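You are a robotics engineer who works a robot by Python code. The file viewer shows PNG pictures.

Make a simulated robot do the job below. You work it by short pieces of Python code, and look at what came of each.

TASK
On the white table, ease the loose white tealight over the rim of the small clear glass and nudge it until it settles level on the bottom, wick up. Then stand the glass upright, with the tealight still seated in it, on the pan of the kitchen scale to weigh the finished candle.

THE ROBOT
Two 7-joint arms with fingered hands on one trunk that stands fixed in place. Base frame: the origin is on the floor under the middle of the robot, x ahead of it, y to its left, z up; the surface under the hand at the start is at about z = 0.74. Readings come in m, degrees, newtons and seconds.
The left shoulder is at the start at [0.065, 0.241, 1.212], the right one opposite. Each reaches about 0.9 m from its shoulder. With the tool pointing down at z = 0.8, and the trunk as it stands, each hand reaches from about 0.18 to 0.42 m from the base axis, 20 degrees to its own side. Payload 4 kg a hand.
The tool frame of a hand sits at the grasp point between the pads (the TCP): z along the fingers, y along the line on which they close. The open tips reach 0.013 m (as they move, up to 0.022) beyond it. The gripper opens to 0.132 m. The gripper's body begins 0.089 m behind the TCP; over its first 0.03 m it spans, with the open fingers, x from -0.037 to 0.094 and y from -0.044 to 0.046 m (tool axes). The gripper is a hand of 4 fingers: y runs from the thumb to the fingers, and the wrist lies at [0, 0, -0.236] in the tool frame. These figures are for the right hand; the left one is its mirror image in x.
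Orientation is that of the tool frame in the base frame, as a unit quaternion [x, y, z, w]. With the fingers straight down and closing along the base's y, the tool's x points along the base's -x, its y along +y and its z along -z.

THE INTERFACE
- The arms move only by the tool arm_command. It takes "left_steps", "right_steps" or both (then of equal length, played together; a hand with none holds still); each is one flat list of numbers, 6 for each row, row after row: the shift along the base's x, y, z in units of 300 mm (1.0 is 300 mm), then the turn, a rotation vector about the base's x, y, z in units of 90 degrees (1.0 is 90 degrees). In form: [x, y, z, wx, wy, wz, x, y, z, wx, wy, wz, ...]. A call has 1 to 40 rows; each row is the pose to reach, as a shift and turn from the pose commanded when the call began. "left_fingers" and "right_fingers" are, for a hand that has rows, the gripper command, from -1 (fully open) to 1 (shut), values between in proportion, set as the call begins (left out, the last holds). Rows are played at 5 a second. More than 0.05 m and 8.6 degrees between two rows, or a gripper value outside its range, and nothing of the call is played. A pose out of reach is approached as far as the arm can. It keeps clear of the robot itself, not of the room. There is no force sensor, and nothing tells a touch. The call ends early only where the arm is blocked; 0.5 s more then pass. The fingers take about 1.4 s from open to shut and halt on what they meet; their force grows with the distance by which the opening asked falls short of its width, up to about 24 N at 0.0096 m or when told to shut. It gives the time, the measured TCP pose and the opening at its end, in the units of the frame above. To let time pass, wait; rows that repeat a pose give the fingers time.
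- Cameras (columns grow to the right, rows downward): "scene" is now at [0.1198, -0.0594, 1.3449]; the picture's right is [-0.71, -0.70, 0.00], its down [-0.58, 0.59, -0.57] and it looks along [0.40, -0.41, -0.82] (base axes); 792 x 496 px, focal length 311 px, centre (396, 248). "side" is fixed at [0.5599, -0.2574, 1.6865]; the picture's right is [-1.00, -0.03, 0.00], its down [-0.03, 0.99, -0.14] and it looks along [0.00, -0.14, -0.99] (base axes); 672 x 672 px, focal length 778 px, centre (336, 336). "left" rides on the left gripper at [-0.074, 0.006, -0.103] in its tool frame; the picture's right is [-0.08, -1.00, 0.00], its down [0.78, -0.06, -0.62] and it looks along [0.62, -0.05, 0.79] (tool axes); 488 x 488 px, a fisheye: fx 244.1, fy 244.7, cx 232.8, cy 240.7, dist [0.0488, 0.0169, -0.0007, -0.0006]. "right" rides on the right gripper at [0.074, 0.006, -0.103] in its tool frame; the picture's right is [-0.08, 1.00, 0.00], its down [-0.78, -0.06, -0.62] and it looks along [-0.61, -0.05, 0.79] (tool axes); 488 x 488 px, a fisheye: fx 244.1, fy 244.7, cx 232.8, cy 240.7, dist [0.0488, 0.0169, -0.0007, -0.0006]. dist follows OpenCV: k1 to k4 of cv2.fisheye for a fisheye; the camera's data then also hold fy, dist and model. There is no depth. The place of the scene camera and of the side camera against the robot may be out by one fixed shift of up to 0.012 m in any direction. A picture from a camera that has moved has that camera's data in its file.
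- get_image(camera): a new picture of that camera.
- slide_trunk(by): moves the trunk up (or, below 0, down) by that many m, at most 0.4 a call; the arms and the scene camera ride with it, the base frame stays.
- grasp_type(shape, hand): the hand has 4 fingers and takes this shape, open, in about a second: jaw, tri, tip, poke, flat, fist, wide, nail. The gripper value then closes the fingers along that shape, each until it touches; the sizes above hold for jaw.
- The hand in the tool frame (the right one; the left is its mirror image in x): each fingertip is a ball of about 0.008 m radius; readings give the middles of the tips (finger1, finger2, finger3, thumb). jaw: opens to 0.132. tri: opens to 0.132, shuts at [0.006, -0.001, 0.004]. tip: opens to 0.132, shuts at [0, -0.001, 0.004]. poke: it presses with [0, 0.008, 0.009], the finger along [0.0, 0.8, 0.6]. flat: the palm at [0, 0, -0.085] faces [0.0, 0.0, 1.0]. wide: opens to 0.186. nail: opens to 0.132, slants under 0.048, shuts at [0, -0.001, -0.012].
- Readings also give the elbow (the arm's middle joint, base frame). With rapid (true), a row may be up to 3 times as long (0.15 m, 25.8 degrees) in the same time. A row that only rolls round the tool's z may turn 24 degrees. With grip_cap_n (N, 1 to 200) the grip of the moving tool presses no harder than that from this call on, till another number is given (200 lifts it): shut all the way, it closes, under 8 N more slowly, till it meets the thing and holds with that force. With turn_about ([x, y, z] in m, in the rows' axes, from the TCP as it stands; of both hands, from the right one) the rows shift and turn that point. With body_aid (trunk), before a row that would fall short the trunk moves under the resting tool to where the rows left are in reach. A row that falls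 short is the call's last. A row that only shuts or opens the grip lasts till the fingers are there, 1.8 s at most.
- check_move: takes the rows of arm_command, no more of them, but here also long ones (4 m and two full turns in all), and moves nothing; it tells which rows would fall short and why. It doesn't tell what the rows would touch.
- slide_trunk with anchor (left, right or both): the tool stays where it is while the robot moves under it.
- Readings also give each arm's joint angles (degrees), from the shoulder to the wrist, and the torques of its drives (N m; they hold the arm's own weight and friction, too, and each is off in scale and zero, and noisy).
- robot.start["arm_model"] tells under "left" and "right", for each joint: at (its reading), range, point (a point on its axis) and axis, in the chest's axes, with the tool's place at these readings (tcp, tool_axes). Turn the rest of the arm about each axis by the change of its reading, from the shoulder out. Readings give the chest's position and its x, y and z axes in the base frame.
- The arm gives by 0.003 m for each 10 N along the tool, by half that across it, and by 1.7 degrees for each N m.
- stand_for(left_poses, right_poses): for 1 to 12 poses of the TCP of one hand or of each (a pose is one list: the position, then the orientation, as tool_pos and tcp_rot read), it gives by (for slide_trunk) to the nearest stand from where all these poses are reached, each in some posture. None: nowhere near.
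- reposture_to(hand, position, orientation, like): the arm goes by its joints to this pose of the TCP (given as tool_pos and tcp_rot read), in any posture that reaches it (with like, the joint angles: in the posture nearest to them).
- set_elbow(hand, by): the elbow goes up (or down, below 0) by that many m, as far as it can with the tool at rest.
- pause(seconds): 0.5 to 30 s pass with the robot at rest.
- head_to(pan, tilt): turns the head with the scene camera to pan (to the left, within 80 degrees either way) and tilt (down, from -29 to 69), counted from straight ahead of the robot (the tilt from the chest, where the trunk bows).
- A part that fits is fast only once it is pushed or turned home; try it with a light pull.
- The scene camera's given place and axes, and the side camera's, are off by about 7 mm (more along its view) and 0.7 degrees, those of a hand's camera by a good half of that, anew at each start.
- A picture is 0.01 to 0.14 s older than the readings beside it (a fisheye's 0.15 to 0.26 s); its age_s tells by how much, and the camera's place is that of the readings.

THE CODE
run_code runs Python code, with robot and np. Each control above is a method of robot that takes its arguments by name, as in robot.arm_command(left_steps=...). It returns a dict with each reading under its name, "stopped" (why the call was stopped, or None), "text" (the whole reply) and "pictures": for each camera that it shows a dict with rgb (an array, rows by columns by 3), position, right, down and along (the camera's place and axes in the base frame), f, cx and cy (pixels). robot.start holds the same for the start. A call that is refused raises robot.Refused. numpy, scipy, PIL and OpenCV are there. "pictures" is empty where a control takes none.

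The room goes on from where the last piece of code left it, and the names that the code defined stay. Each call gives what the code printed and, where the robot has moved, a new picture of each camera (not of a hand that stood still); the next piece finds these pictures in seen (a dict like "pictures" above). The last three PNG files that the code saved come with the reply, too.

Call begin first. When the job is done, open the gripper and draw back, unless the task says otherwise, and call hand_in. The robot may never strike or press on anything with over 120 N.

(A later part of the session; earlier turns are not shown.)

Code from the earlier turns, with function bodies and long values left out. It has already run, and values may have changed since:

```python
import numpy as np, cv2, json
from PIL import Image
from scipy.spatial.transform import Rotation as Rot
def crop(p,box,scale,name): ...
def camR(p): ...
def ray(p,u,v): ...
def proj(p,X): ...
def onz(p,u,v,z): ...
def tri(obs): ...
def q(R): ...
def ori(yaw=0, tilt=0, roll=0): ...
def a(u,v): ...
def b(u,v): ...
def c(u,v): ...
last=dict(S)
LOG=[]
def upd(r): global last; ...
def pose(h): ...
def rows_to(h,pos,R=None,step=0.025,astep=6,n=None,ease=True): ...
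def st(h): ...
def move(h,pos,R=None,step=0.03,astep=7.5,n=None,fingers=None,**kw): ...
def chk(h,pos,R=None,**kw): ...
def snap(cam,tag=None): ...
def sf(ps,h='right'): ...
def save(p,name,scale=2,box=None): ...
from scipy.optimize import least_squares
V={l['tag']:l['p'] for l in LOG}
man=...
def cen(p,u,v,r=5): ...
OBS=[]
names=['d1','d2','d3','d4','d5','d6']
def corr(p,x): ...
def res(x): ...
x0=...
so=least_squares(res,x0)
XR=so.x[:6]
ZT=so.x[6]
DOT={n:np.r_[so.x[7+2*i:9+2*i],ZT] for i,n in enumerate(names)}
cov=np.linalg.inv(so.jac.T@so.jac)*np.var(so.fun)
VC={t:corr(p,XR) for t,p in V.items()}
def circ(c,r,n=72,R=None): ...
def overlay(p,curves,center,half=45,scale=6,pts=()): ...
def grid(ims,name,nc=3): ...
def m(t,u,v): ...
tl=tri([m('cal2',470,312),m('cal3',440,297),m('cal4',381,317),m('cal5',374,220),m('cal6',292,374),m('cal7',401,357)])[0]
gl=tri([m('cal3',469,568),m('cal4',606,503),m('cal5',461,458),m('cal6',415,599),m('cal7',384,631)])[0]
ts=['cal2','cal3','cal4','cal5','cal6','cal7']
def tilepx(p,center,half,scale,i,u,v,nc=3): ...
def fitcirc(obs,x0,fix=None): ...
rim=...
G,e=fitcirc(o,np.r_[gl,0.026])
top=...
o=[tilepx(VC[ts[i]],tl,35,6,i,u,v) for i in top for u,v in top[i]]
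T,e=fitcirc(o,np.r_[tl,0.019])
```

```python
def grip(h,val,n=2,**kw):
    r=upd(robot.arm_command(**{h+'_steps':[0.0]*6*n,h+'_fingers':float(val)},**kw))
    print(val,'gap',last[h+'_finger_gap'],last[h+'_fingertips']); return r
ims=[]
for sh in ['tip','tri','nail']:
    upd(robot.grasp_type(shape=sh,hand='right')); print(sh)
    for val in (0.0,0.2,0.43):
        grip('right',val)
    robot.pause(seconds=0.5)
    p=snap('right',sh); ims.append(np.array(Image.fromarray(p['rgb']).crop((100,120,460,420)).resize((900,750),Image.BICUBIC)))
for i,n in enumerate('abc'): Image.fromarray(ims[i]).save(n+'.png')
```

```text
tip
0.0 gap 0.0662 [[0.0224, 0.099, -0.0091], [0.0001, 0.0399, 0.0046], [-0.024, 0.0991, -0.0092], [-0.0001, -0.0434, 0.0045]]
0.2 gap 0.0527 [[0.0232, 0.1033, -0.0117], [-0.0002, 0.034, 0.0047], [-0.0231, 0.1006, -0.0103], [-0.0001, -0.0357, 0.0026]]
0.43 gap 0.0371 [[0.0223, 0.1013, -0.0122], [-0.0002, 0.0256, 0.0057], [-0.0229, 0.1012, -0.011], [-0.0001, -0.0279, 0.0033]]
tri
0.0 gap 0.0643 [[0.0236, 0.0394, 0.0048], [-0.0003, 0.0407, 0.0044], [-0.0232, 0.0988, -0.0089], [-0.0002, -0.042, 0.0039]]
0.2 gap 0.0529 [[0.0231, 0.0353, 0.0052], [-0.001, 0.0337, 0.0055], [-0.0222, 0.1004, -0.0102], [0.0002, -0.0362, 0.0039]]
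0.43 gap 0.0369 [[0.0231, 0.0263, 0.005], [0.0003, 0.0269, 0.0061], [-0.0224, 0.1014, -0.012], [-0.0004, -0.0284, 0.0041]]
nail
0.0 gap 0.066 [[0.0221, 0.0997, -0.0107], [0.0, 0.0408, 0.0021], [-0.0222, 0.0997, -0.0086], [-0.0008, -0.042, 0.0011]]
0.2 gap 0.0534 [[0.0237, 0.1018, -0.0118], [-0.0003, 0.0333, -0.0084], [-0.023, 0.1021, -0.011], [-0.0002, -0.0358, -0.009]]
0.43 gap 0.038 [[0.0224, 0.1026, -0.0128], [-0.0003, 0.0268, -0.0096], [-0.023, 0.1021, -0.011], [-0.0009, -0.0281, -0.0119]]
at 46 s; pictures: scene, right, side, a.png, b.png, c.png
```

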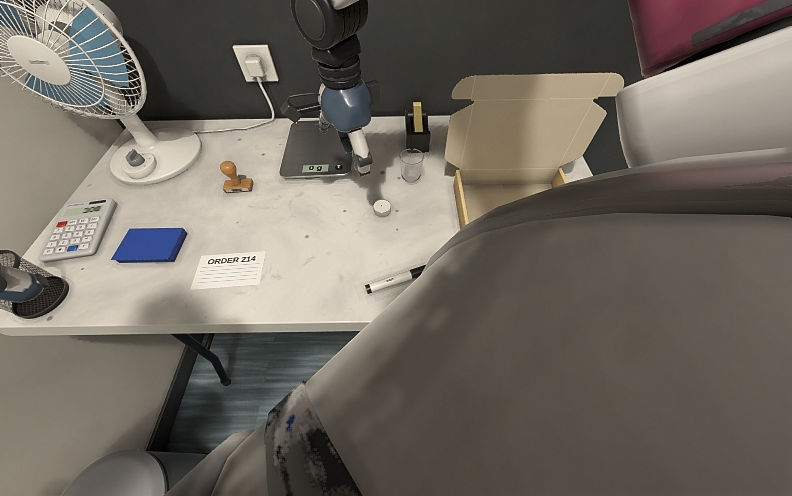

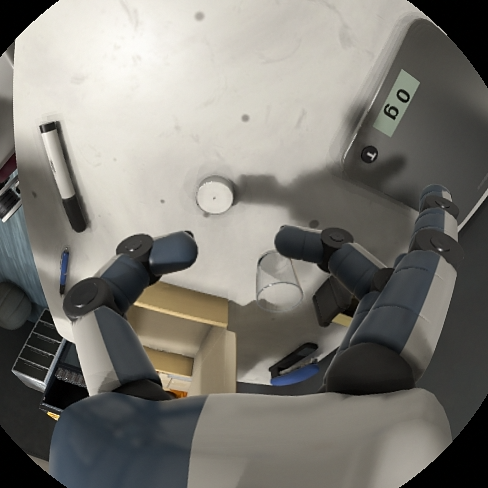

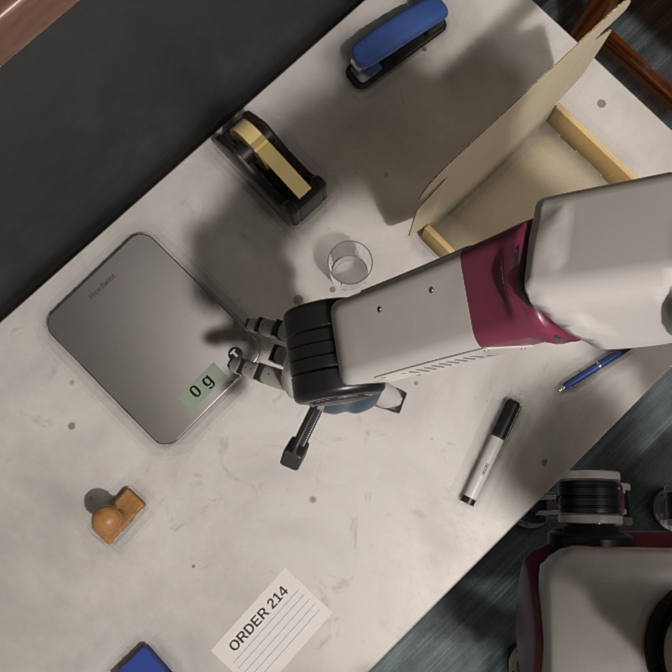

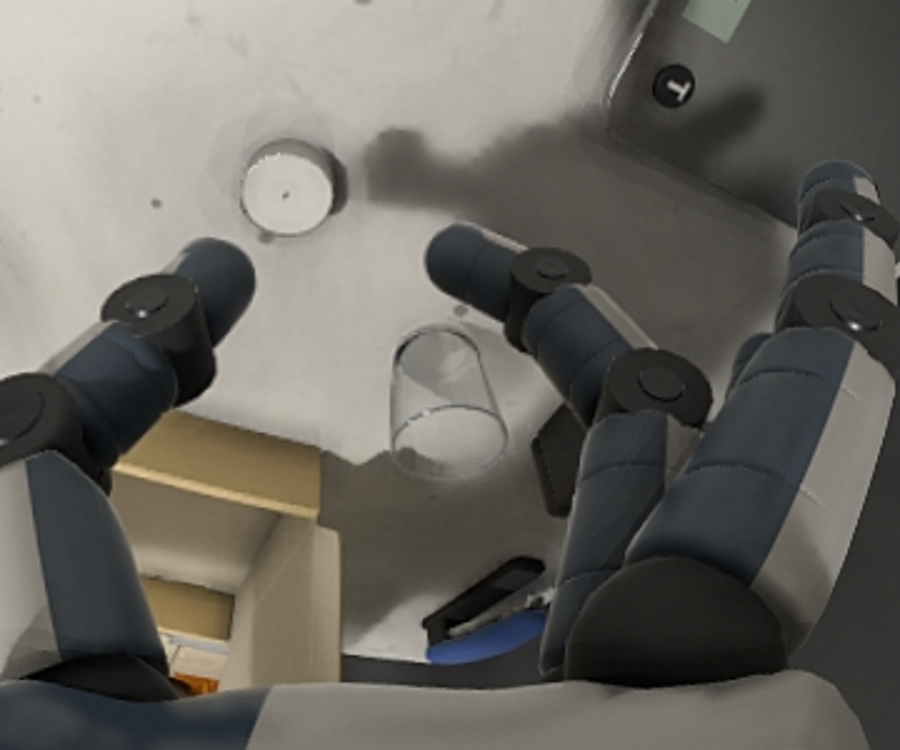

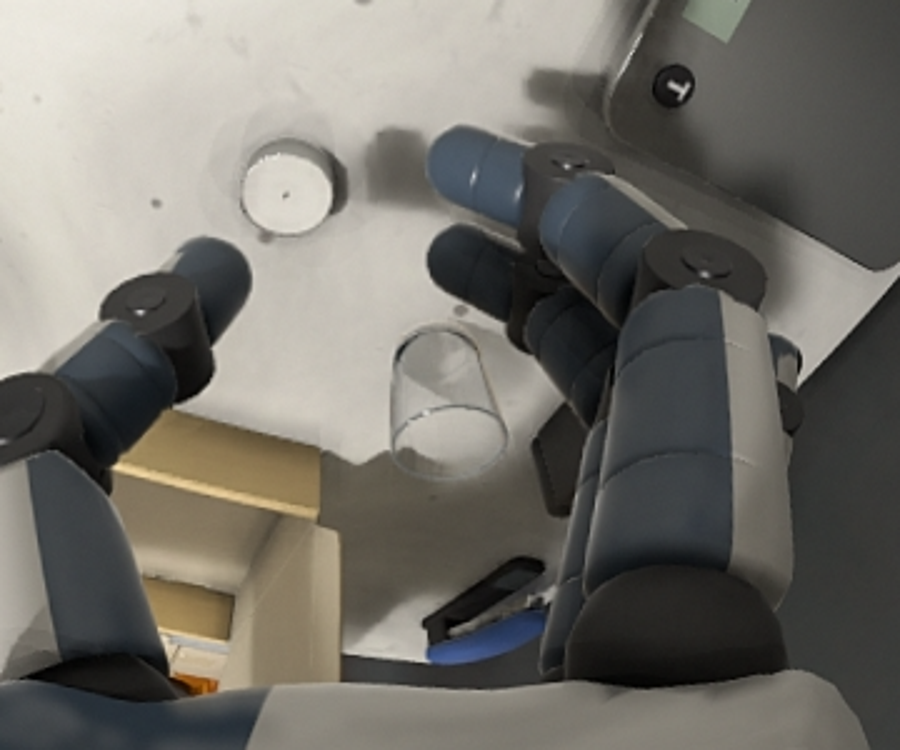

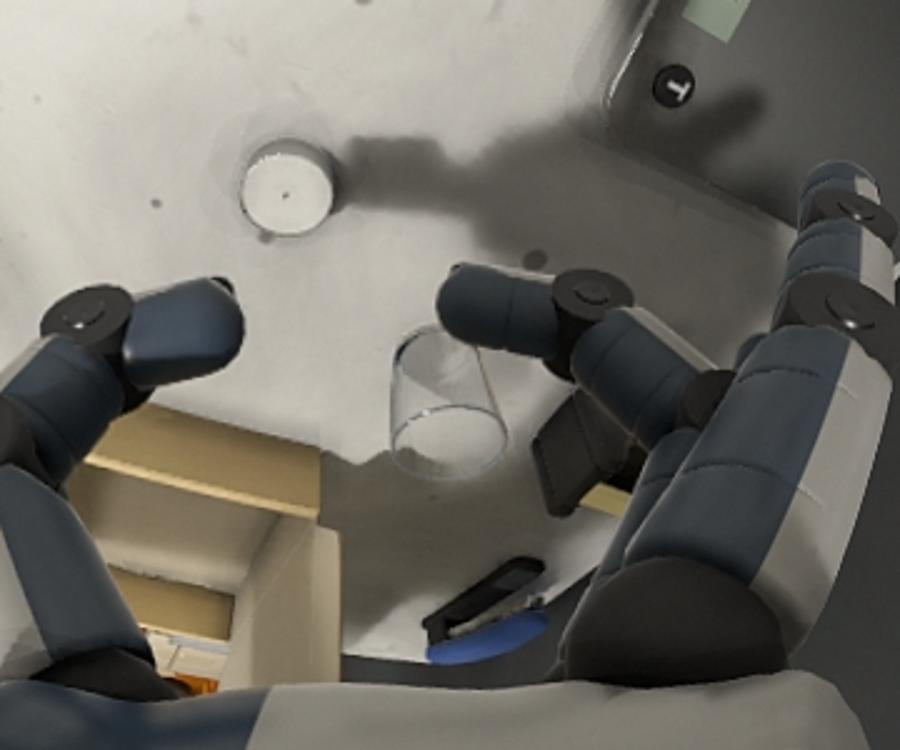

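```python
print('lid low corner',tri([m('cal5',353,510),m('cal3',335,615),m('cal2',107,437),m('cal6',318,695)]))
print('tape front top R',tri([m('cal3',512,668),m('cal5',520,515),m('cal6',480,660),m('cal7',418,757)]))
print('tape front top L',tri([m('cal3',576,637),m('cal5',590,477),m('cal6',530,605),m('cal7',488,732)]))
print('roll top',tri([m('cal3',615,720),m('cal5',625,550),m('cal6',590,665)]))
print('T',tri([m('cal2',559,560),m('cal4',687,86),m('cal5',742,239),m('cal6',590,326)]))
upd(robot.grasp_type(shape='tip',hand='right'))
grip('right',0.12)
RY=ori(-115)
move('right',[T[0],T[1],0.80],RY)
move('right',[T[0],T[1],0.785],RY)
robot.pause(seconds=0.5)
p=corr(snap('right','pre'),XR)
def tipsW(h='right'):
    P_,R_=pose(h); return P_+R_.apply(np.array(last[h+'_fingertips']))
print(tipsW())
def ball(p,c,r=0.008,n=24):
    d=np.array(c)-p['position']; d/=np.linalg.norm(d); a=np.cross(d,[0.3,0.5,0.8]); a/=np.linalg.norm(a); b=np.cross(d,a)
    t=np.linspace(0,2*np.pi,n,endpoint=False); return c+r*(np.outer(np.cos(t),a)+np.outer(np.sin(t),b))
tw=tipsW()
Image.fromarray(overlay(p,[circ(T[:3],T[3],48),circ([T[0],T[1],ZT],T[3],48),ball(p,tw[1]),ball(p,tw[3])],T[:3]+[0,0,0.01],100,5)).save('a.png')
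```

```text
lid low corner (array([ 0.4808, -0.5068,  0.8144]), array([0.0006, 0.0013, 0.0002, 0.0011]))
tape front top R (array([ 0.5849, -0.5791,  0.7939]), array([0.0024, 0.0013, 0.0022, 0.0012]))
tape front top L (array([ 0.6343, -0.5741,  0.7696]), array([0.0012, 0.0038, 0.0022, 0.0053]))
roll top (array([ 0.6699, -0.6249,  0.8125]), array([0.0022, 0.0007, 0.0023]))
T (array([ 0.682 , -0.3715,  0.7593]), array([0.0003, 0.0003, 0.0003, 0.0004]))
0.12 gap 0.0582 [[0.022, 0.1009, -0.0107], [0.0, 0.037, 0.0052], [-0.0229, 0.1023, -0.013], [-0.0006, -0.0387, 0.0041]]
right pos [ 0.5241 -0.3578  0.7985] z [-0.0017 -0.0011 -1.    ] y [ 0.9058 -0.4237 -0.0011] gap 0.0578 j [142.9, 20.7, -3.0, 106.4, -27.4, -24.2, 32.4] elbow [0.3717, -0.3638, 1.3138]
right pos [ 0.524  -0.359   0.7854] z [-0.0017 -0.0011 -1.    ] y [ 0.9058 -0.4237 -0.0011] gap 0.0578 j [140.8, 20.8, -3.0, 105.6, -27.5, -22.9, 32.2] elbow [0.38, -0.3642, 1.3026]
[[ 0.6247 -0.3818  0.796 ]
 [ 0.5575 -0.3747  0.7802]
 [ 0.607  -0.4231  0.7983]
 [ 0.4887 -0.3432  0.7813]]
at 52 s; pictures: scene, right, side, a.png
```

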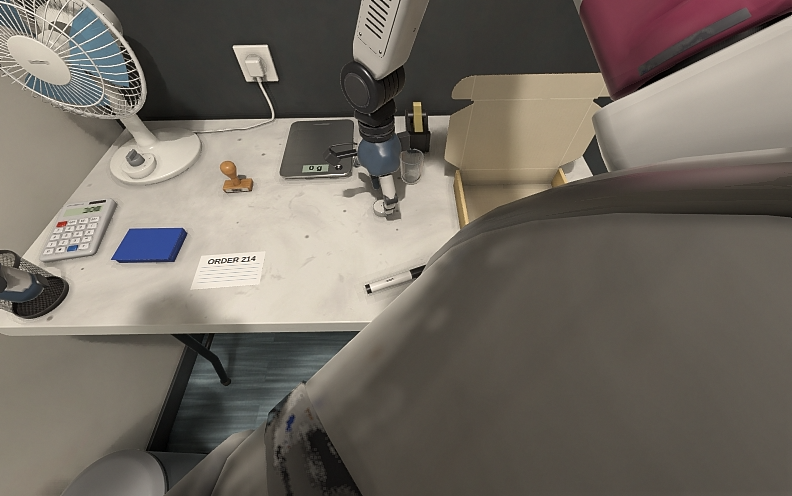

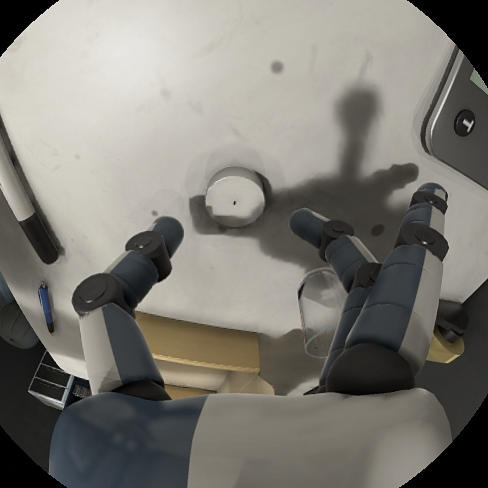

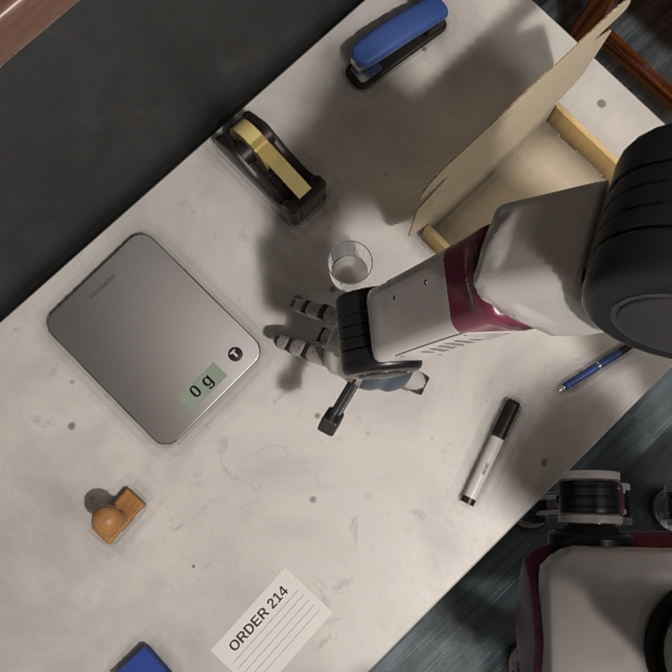

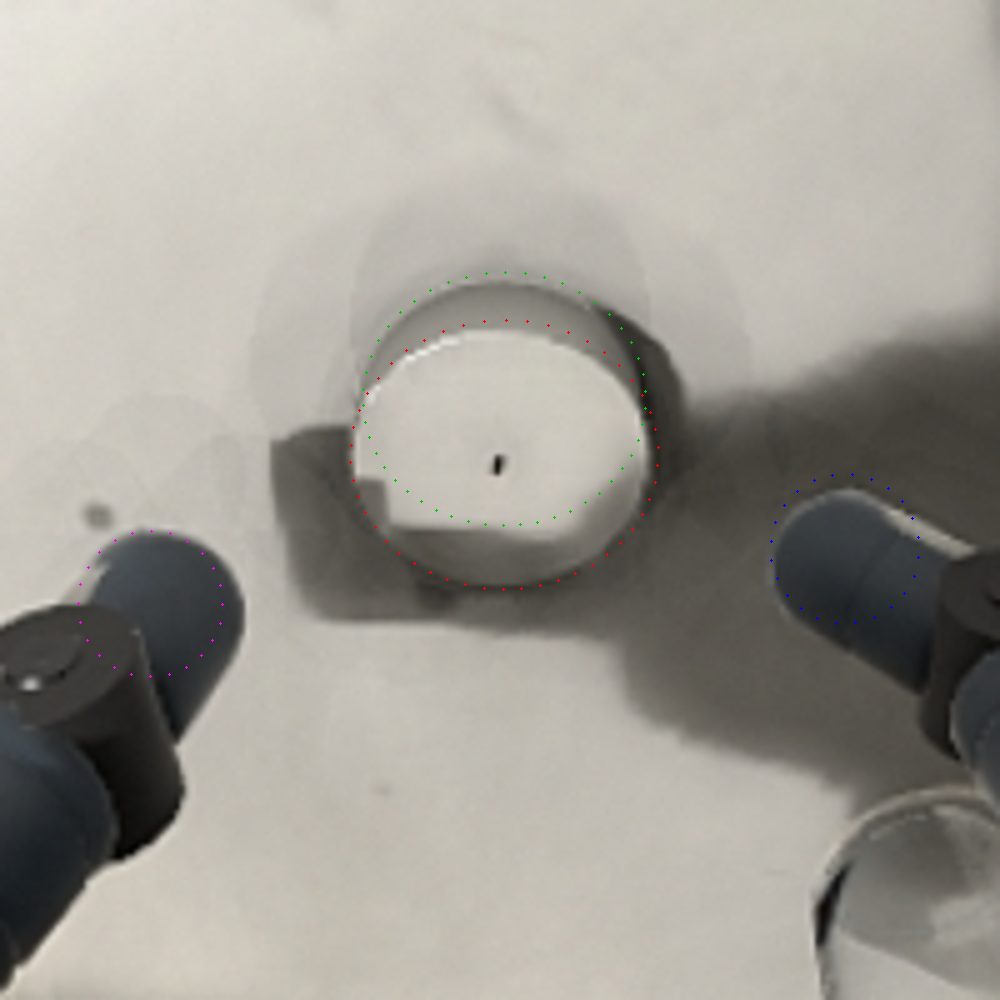

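```python
def fine(h,pos,R=None,tol=0.0005,it=2,n=3):
    for _ in range(it):
        P_,R_=pose(h)
        if np.linalg.norm(P_-np.array(pos))<tol: break
        move(h,pos,R,n=n)
tgt=[0.5241,-0.3598,0.7578]
move('right',[0.5241,-0.3598,0.765],None,step=0.01)
move('right',tgt,None,step=0.005)
robot.pause(seconds=0.5)
p=corr(snap('right','pre2'),XR); tw=tipsW(); print(tw); st('right')
Image.fromarray(overlay(p,[circ(T[:3],T[3],48),circ([T[0],T[1],ZT],T[3],48),ball(p,tw[1]),ball(p,tw[3])],T[:3],100,5)).save('a.png')
```

```text
right pos [ 0.5262 -0.3603  0.7638] z [-0.0017 -0.0011 -1.    ] y [ 0.9058 -0.4237 -0.0011] gap 0.0578 j [137.4, 20.7, -2.6, 104.0, -27.4, -21.1, 32.1] elbow [0.387, -0.3614, 1.2869]
right pos [ 0.5229 -0.3595  0.7586] z [-0.0017 -0.0011 -1.    ] y [ 0.9058 -0.4237 -0.0011] gap 0.0578 j [136.6, 20.5, -2.7, 104.1, -27.4, -20.1, 32.3] elbow [0.3922, -0.363, 1.282]
[[ 0.6236 -0.3823  0.7692]
 [ 0.5564 -0.3752  0.7534]
 [ 0.6059 -0.4236  0.7715]
 [ 0.4876 -0.3437  0.7545]]
right pos [ 0.5229 -0.3595  0.7586] z [-0.0017 -0.0011 -1.    ] y [ 0.9058 -0.4237 -0.0011] gap 0.0578 j [136.6, 20.5, -2.7, 104.1, -27.4, -20.1, 32.3] elbow [0.3922, -0.363, 1.282]
at 54 s; pictures: scene, right, side, a.png
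```

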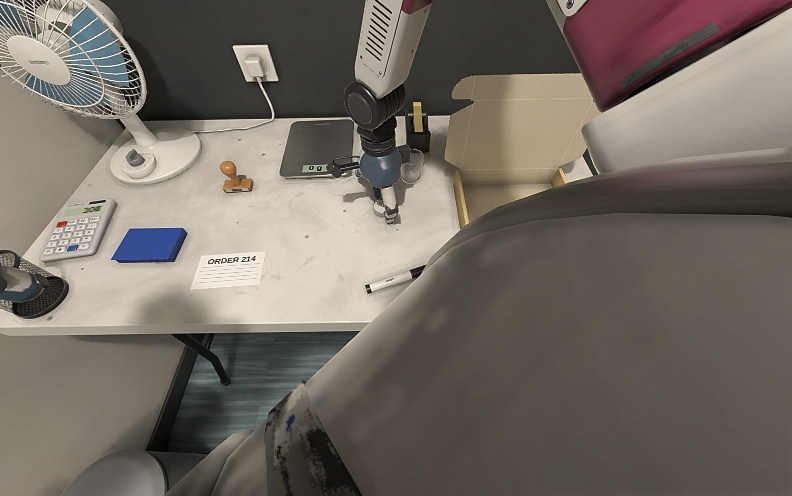

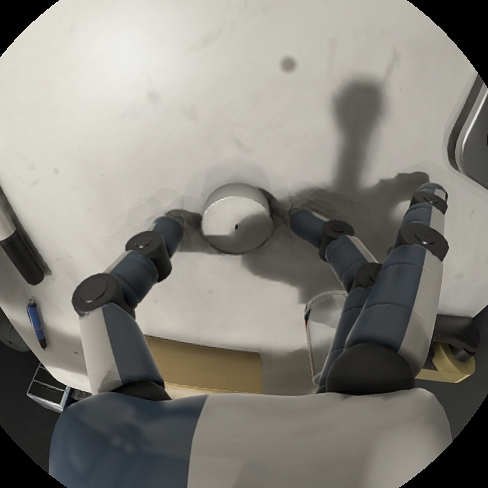

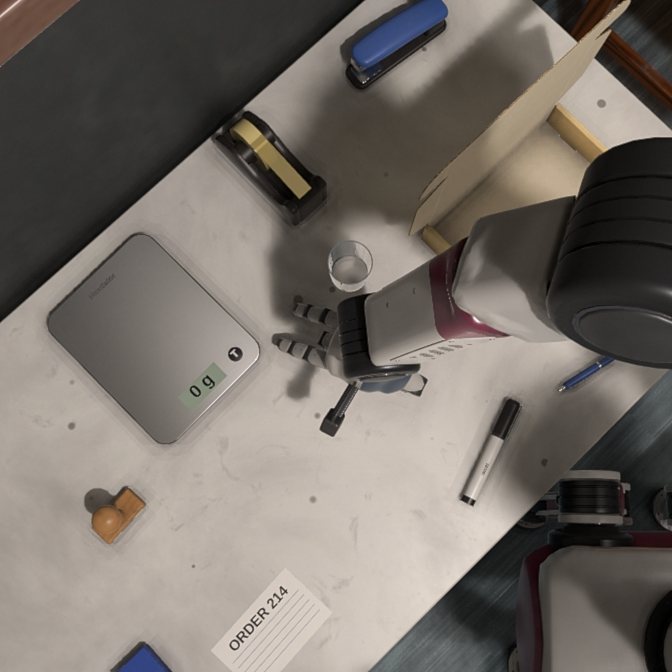

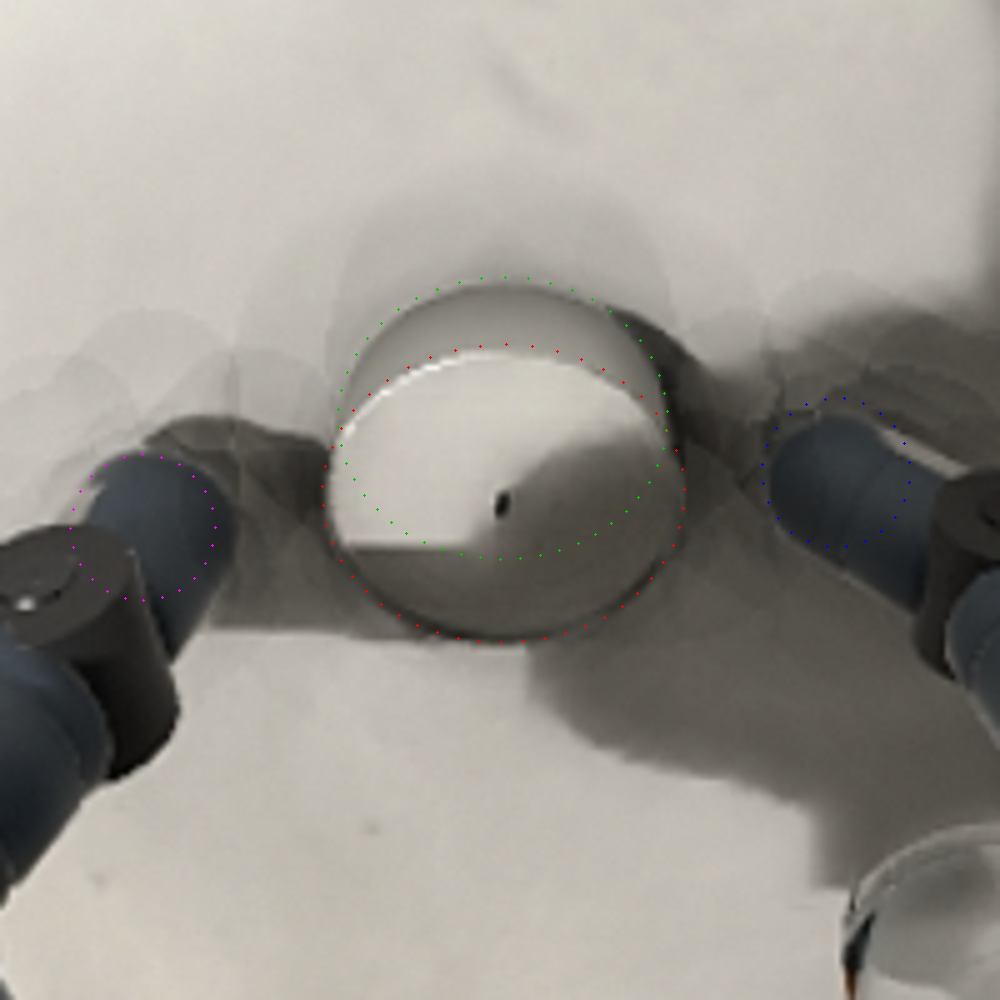

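```python
def rel(h,d,w=(0,0,0),n=3,fingers=None,ease=True,**kw):
    rows=[]
    for i in range(1,n+1):
        s=i/n
        if ease: s=s*s*(3-2*s)
        rows+=list(np.array(d,float)*s/0.3)+list(np.array(w,float)*s/90)
    args={h+'_steps':[float(x) for x in rows]}
    if fingers is not None: args[h+'_fingers']=float(fingers)
    r=upd(robot.arm_command(**args,**kw)); st(h); return r
rel('right',[0.001,0.0,-0.0004],n=2)
grip('right',0.3,n=3)
grip('right',1.0,n=6,grip_cap_n=4)
robot.pause(seconds=0.7)
p=corr(snap('right','grip'),XR); tw=tipsW(); print(tw); st('right')
Image.fromarray(overlay(p,[circ(T[:3],T[3],48),circ([T[0],T[1],ZT],T[3],48),ball(p,tw[1]),ball(p,tw[3])],T[:3],100,5)).save('a.png')
```

```text
right pos [ 0.5244 -0.3603  0.7585] z [-0.0017 -0.0011 -1.    ] y [ 0.9058 -0.4237 -0.0011] gap 0.0578 j [136.5, 20.6, -2.6, 103.8, -27.4, -20.3, 32.2] elbow [0.3922, -0.363, 1.282]
0.3 gap 0.0457 [[0.023, 0.0993, -0.0105], [-0.0001, 0.0303, 0.0049], [-0.0224, 0.1013, -0.0118], [-0.0001, -0.033, 0.0045]]
1.0 gap 0.0326 [[0.0237, 0.089, -0.002], [-0.0005, 0.0258, 0.0055], [-0.023, 0.087, -0.0013], [0.0, -0.0261, 0.004]]
[[ 0.6151 -0.3766  0.7604]
 [ 0.5475 -0.3718  0.753 ]
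 [ 0.5935 -0.4181  0.7597]
 [ 0.5008 -0.3493  0.7545]]
right pos [ 0.5244 -0.3604  0.7585] z [-0.0017 -0.0011 -1.    ] y [ 0.9058 -0.4237 -0.0011] gap 0.0326 j [136.5, 20.6, -2.6, 103.8, -27.3, -20.3, 32.2] elbow [0.3922, -0.363, 1.282]
at 59 s; pictures: scene, right, side, a.png
```

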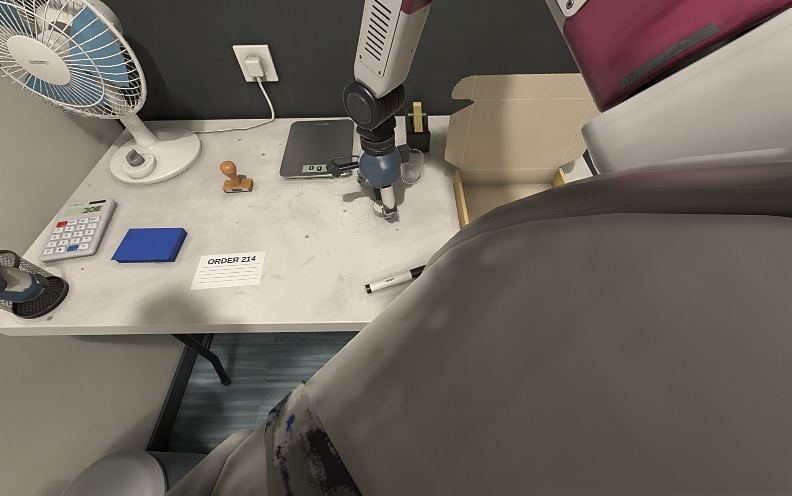

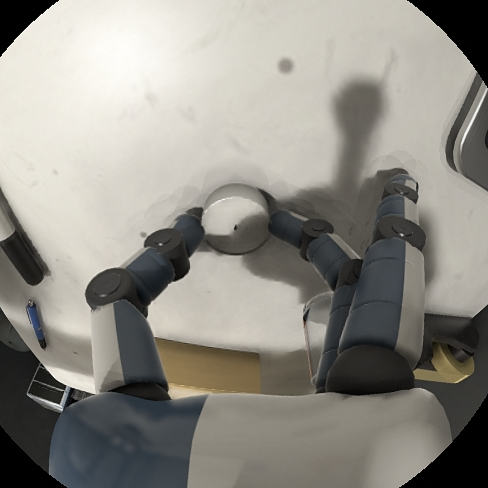

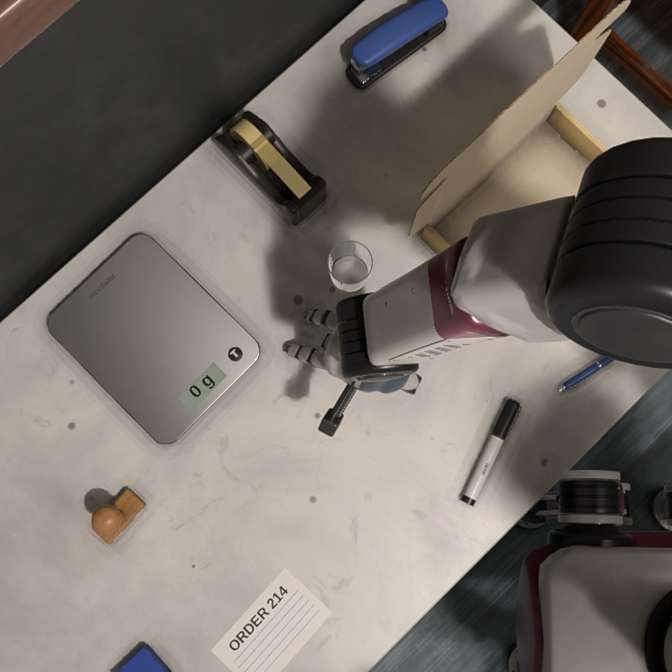

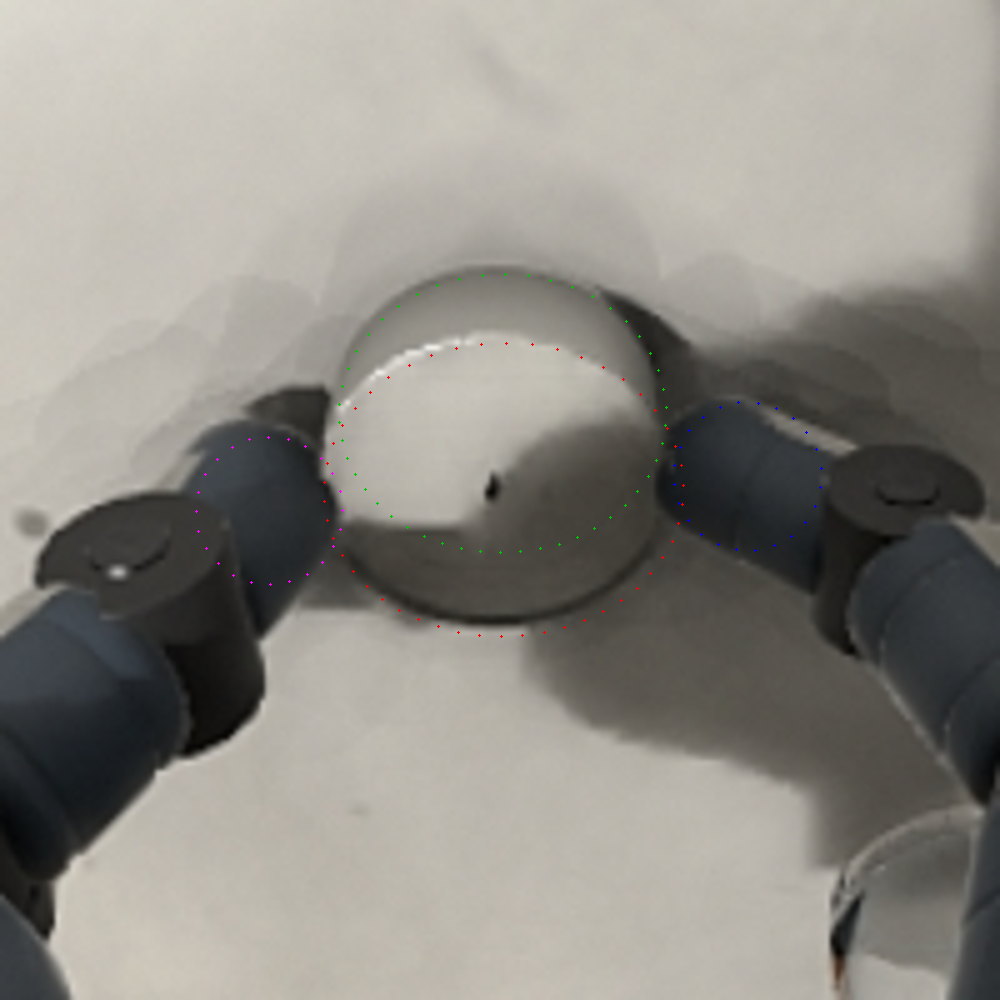

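```python
rel('right',[0,0,0.015],n=4)
rel('right',[0,0,0.06],n=6)
robot.pause(seconds=0.7)
p=corr(snap('right','lift'),XR); tw=tipsW(); print(tw,last['right_fingertips']); st('right')
P_,R_=pose('right')
pg=LOG[-2]['p']
a_=np.array(Image.fromarray(pg['rgb']).crop((175,160,300,285)).resize((750,750),Image.BICUBIC))
b_=np.array(Image.fromarray(p['rgb']).crop((175,160,300,285)).resize((750,750),Image.BICUBIC))
Image.fromarray(np.hstack([a_,b_])).save('a.png')
for yaw,tilt,roll in [(-90,75,0),(-80,60,0),(-90,45,180),(-90,80,90),(-90,80,-90)]:
    print(yaw,tilt,roll); chk('left',[0.56,-0.22,0.85],ori(yaw,tilt,roll),step=0.05,astep=8.5,n=30)
```

```text
right pos [ 0.5248 -0.3594  0.7733] z [-0.0017 -0.0011 -1.    ] y [ 0.9058 -0.4237 -0.0011] gap 0.0326 j [139.0, 20.6, -3.0, 105.0, -27.1, -21.6, 31.9] elbow [0.3821, -0.3671, 1.2965]
right pos [ 0.5229 -0.3604  0.8336] z [ 0.  0. -1.] y [ 0.907  -0.4212  0.    ] gap 0.0326 j [149.8, 21.1, -3.8, 108.6, -27.2, -27.9, 31.8] elbow [0.3497, -0.3648, 1.337]
[[ 0.6132 -0.3777  0.8343]
 [ 0.5461 -0.3717  0.8281]
 [ 0.5921 -0.4179  0.8349]
 [ 0.4992 -0.3494  0.8296]] [[0.0223, 0.0892, -0.0007], [-0.0005, 0.0258, 0.0055], [-0.023, 0.087, -0.0013], [0.0, -0.0261, 0.004]]
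right pos [ 0.5229 -0.3604  0.8336] z [ 0.  0. -1.] y [ 0.907  -0.4212  0.    ] gap 0.0326 j [149.8, 21.1, -3.8, 108.6, -27.2, -27.9, 31.8] elbow [0.3497, -0.3648, 1.337]
-90 75 0
every row is in reach
left fingertips at the last pose, as now bent (base frame): [[0.635, -0.231, 0.871], [0.635, -0.225, 0.848], [0.635, -0.219, 0.826], [0.485, -0.224, 0.849]]
-80 60 0
every row is in reach
left fingertips at the last pose, as now bent (base frame): [[0.636, -0.223, 0.867], [0.634, -0.212, 0.847], [0.632, -0.2, 0.827], [0.486, -0.237, 0.848]]
-90 45 180
every row is in reach
left fingertips at the last pose, as now bent (base frame): [[0.487, -0.207, 0.83], [0.487, -0.224, 0.846], [0.487, -0.24, 0.862], [0.637, -0.223, 0.847]]
-90 80 90
every row is in reach
left fingertips at the last pose, as now bent (base frame): [[0.538, -0.238, 0.922], [0.561, -0.238, 0.922], [0.584, -0.238, 0.922], [0.561, -0.211, 0.774]]
-90 80 -90
every row is in reach
left fingertips at the last pose, as now bent (base frame): [[0.584, -0.212, 0.776], [0.561, -0.212, 0.776], [0.538, -0.212, 0.776], [0.561, -0.237, 0.924]]
at 63 s; pictures: scene, right, side, a.png
```

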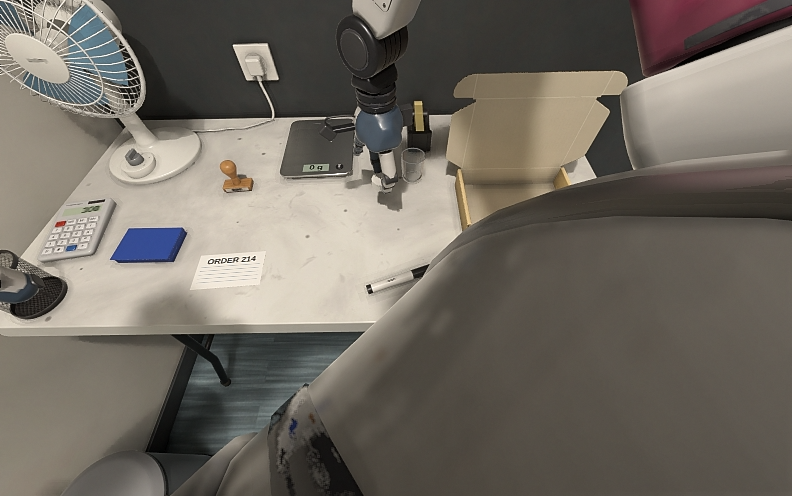

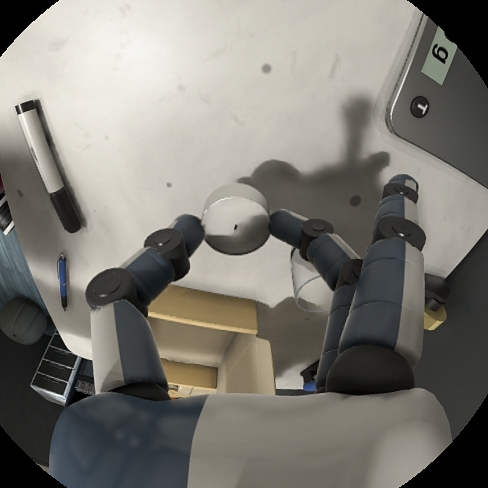

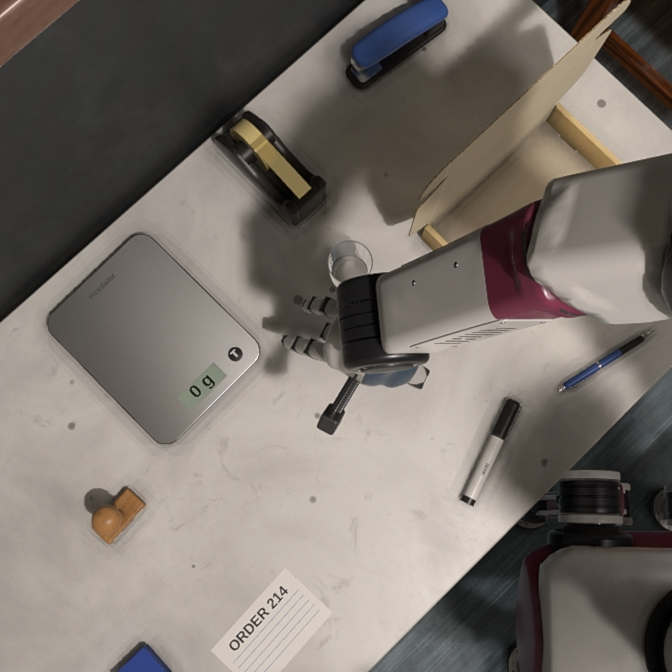

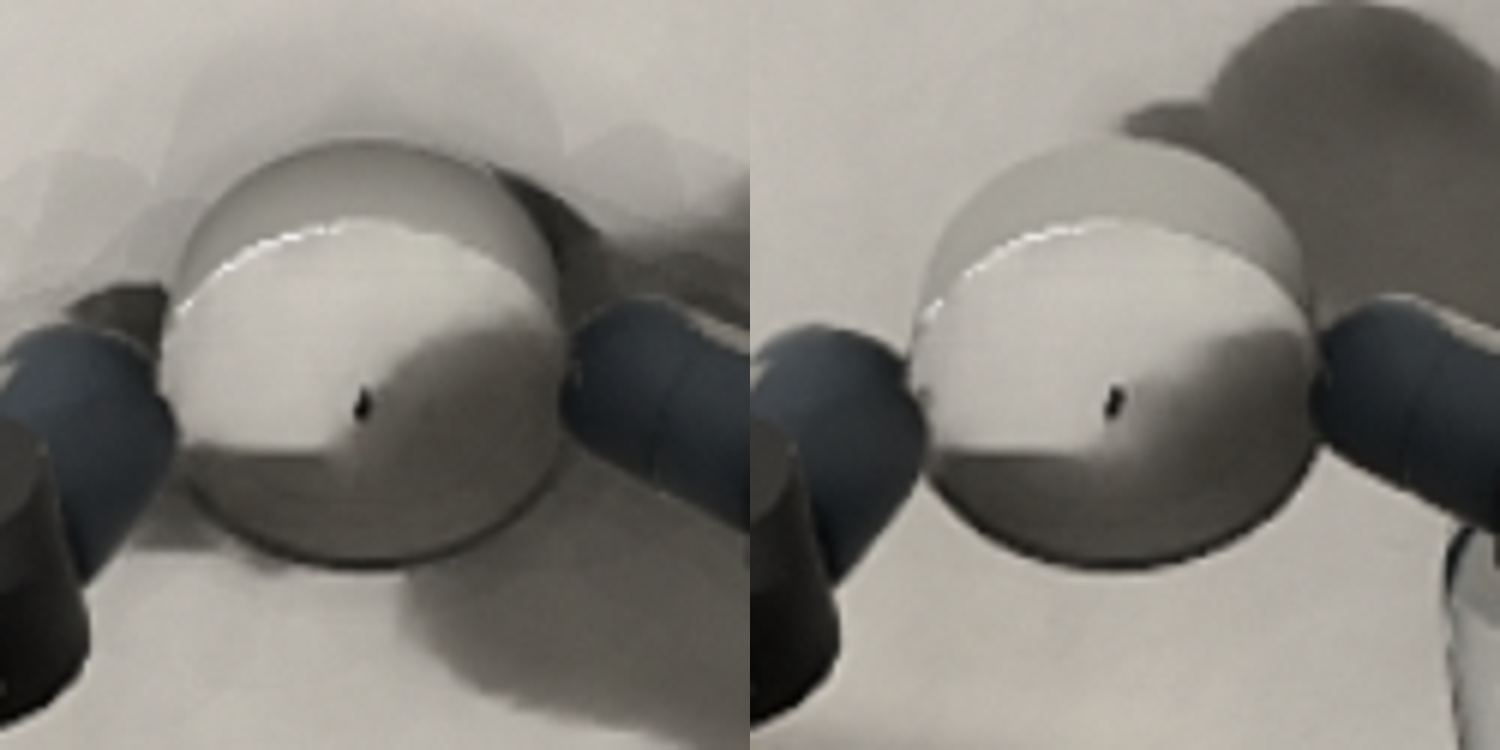

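```python
# camera pose in the tool frame (corrected)
def camtool(l,x=None):
    p=corr(l['p'],XR if x is None else x); P_,R_=l['rp']; Ri=R_.inv()
    o=dict(p); o['position']=Ri.apply(p['position']-P_)
    for k in('right','down','along'): o[k]=Ri.apply(p[k])
    return o
ct=camtool(LOG[-1]); print(ct['position'],ct['along'], camtool(LOG[-2])['position'],camtool(LOG[2])['position'])
pts=[(1112,215),(1000,249),(1230,250),(1112,571),(980,523),(1250,525),(908,385)]
ob=[(ct,175+(u-750+.5)/6-.5,160+(v+.5)/6-.5) for u,v in pts]
for z in (0.0,0.001,0.002):
    print(fitcirc(ob,np.array([0,0,z,0.018]),fix={2:z}))
TT,_=fitcirc(ob,np.array([0,0,0.001,0.018]),fix={2:0.001})
Image.fromarray(overlay(ct,[circ(TT[:3],TT[3],48),circ(TT[:3]+[0,0,0.015],TT[3],48)],TT[:3],60,7)).save('a.png')
move('right',[0.5483+0.012,-0.4755+0.026,0.838],None,step=0.02)
robot.pause(seconds=0.5)
p=corr(snap('right','near'),XR); ps=snap('scene','near')
save(ps,'b.png',6,(340,60,520,220))
```

```text
[ 0.0743  0.0052 -0.1017] [-0.6161 -0.0568  0.7856] [ 0.0752  0.0037 -0.1021] [ 0.0751  0.0037 -0.1014]
(array([0.003 , 0.    , 0.    , 0.0179]), np.float64(0.45549017826389976))
(array([ 0.0023, -0.    ,  0.001 ,  0.0181]), np.float64(0.4554901782709163))
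(array([ 0.0016, -0.0001,  0.002 ,  0.0183]), np.float64(0.4554901782577132))
right pos [ 0.5617 -0.4489  0.8369] z [ 0.0021 -0.0034 -1.    ] y [ 0.9051 -0.4252  0.0034] gap 0.0325 j [144.8, 31.4, -3.5, 92.0, -29.4, -38.6, 22.2] elbow [0.3427, -0.4208, 1.3043]
at 66 s; pictures: scene, right, side, a.png, b.png
```

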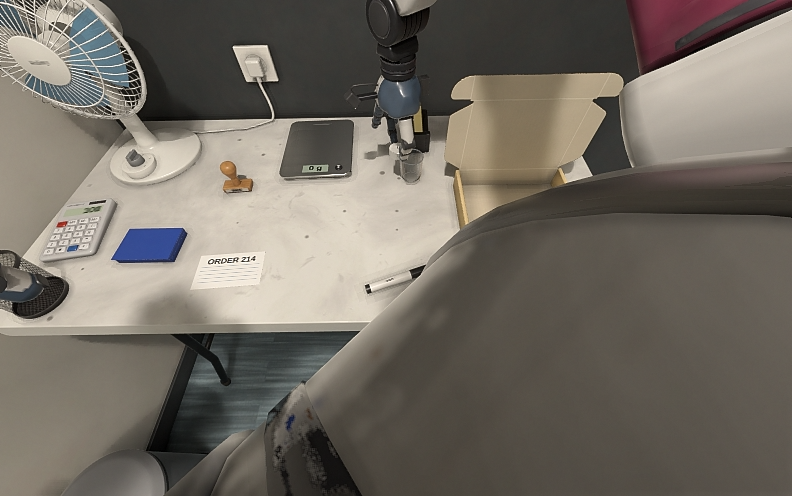

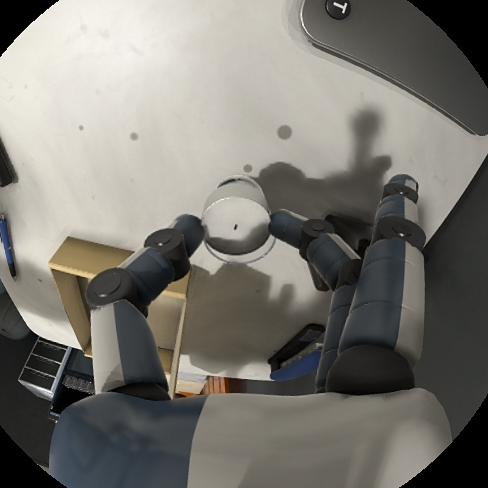

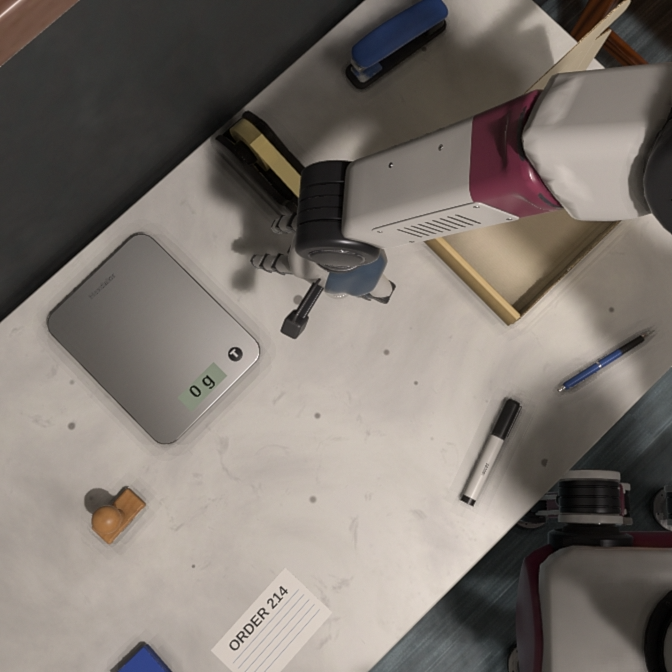

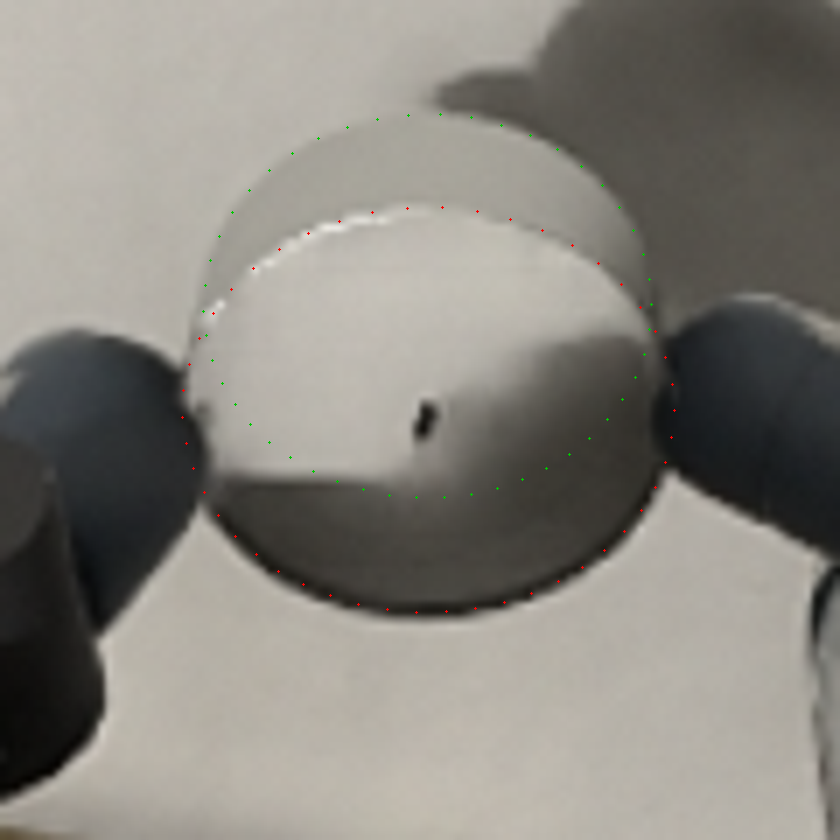

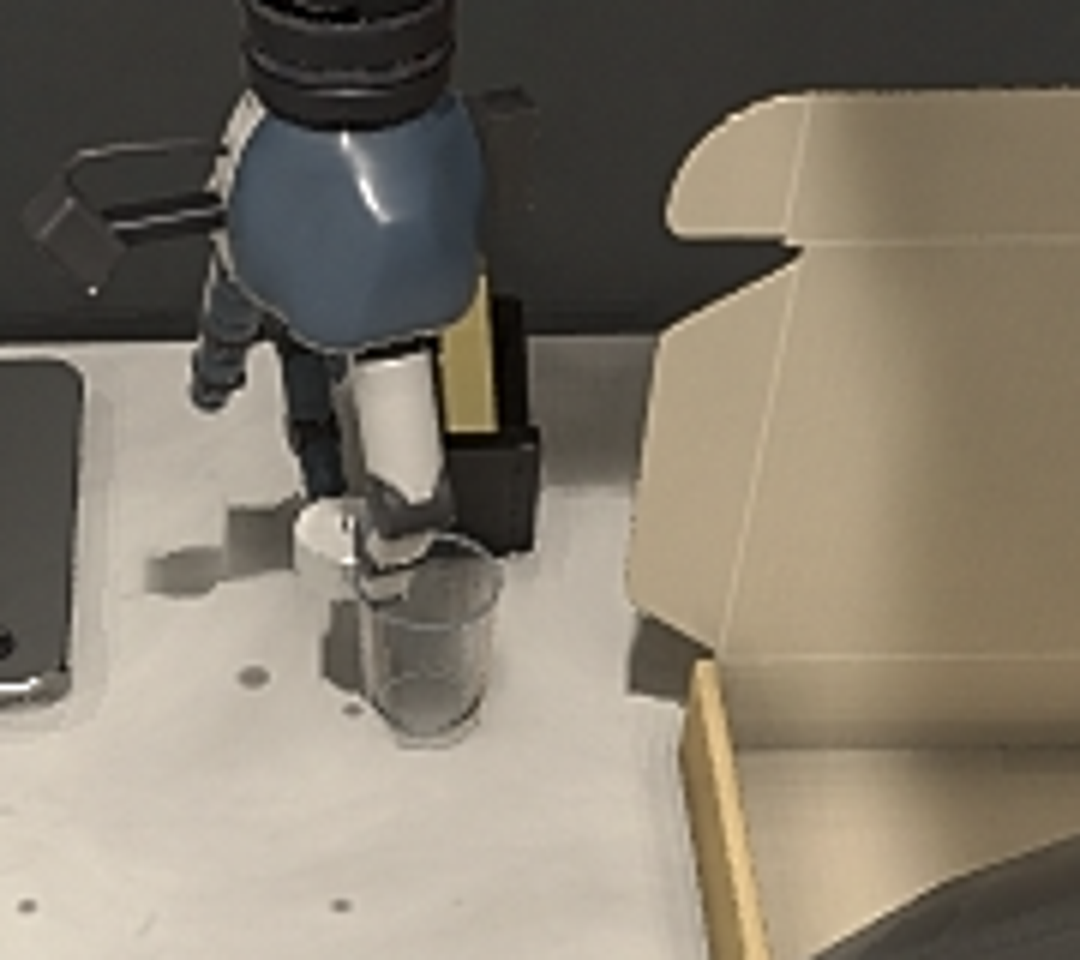

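```python
cs=[camtool(l) for l in LOG if l['cam']=='right']
print(np.mean([c['position'] for c in cs],0),np.std([c['position'] for c in cs],0))
CT=dict(cs[-1]); CT['position']=np.mean([c['position'] for c in cs],0)
Rm=Rot.from_matrix(np.array([camR(c) for c in cs])).mean().as_matrix(); CT['right'],CT['down'],CT['along']=Rm.T
ob=[(CT,u,v) for _,u,v in ob]
TT,e=fitcirc(ob,np.array([0,0,0.001,0.018]),fix={2:0.001}); print('tealight in tool',TT)
def toolfromcam(p):
    R=Rot.from_matrix(camR(p)@camR(CT).T); return p['position']-R.apply(CT['position']),R
Pc,Rc=toolfromcam(p); tlw=Pc+Rc.apply(TT[:3]); print('tcp',Pc,'tealight top',tlw)
d=np.r_[G[:2]-tlw[:2],0.830-Pc[2]]; print(d)
rel('right',d,n=6)
robot.pause(seconds=0.7)
p=corr(snap('right','over'),XR); Pc,Rc=toolfromcam(p); tlw=Pc+Rc.apply(TT[:3]); print('tcp',Pc,'tealight top',tlw,Rc.as_matrix()[:,2])
Image.fromarray(overlay(p,[circ(G[:3],G[3],60),circ(tlw,TT[3],48),circ([G[0],G[1],ZT],0.021,36)],G[:3],75,7)).save('a.png')
ps=snap('scene','over'); save(ps,'b.png',6,(340,60,520,220))
```

```text
[ 0.0746  0.005  -0.1019] [0.0009 0.0007 0.001 ]
tealight in tool [0.0024 0.0001 0.001  0.0181]
tcp [ 0.5618 -0.4491  0.8374] tealight top [ 0.5628 -0.447   0.8364]
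[-0.0146 -0.0285 -0.0074]
right pos [ 0.5458 -0.4776  0.8297] z [ 0.0049 -0.004  -1.    ] y [ 0.9051 -0.4252  0.0061] gap 0.0325 j [145.7, 34.6, -5.9, 92.0, -30.5, -37.9, 19.3] elbow [0.3331, -0.4381, 1.2983]
tcp [ 0.5468 -0.4778  0.8303] tealight top [ 0.5479 -0.4757  0.8293] [ 0.0057 -0.0028 -1.    ]
at 68 s; pictures: scene, right, side, a.png, b.png
```

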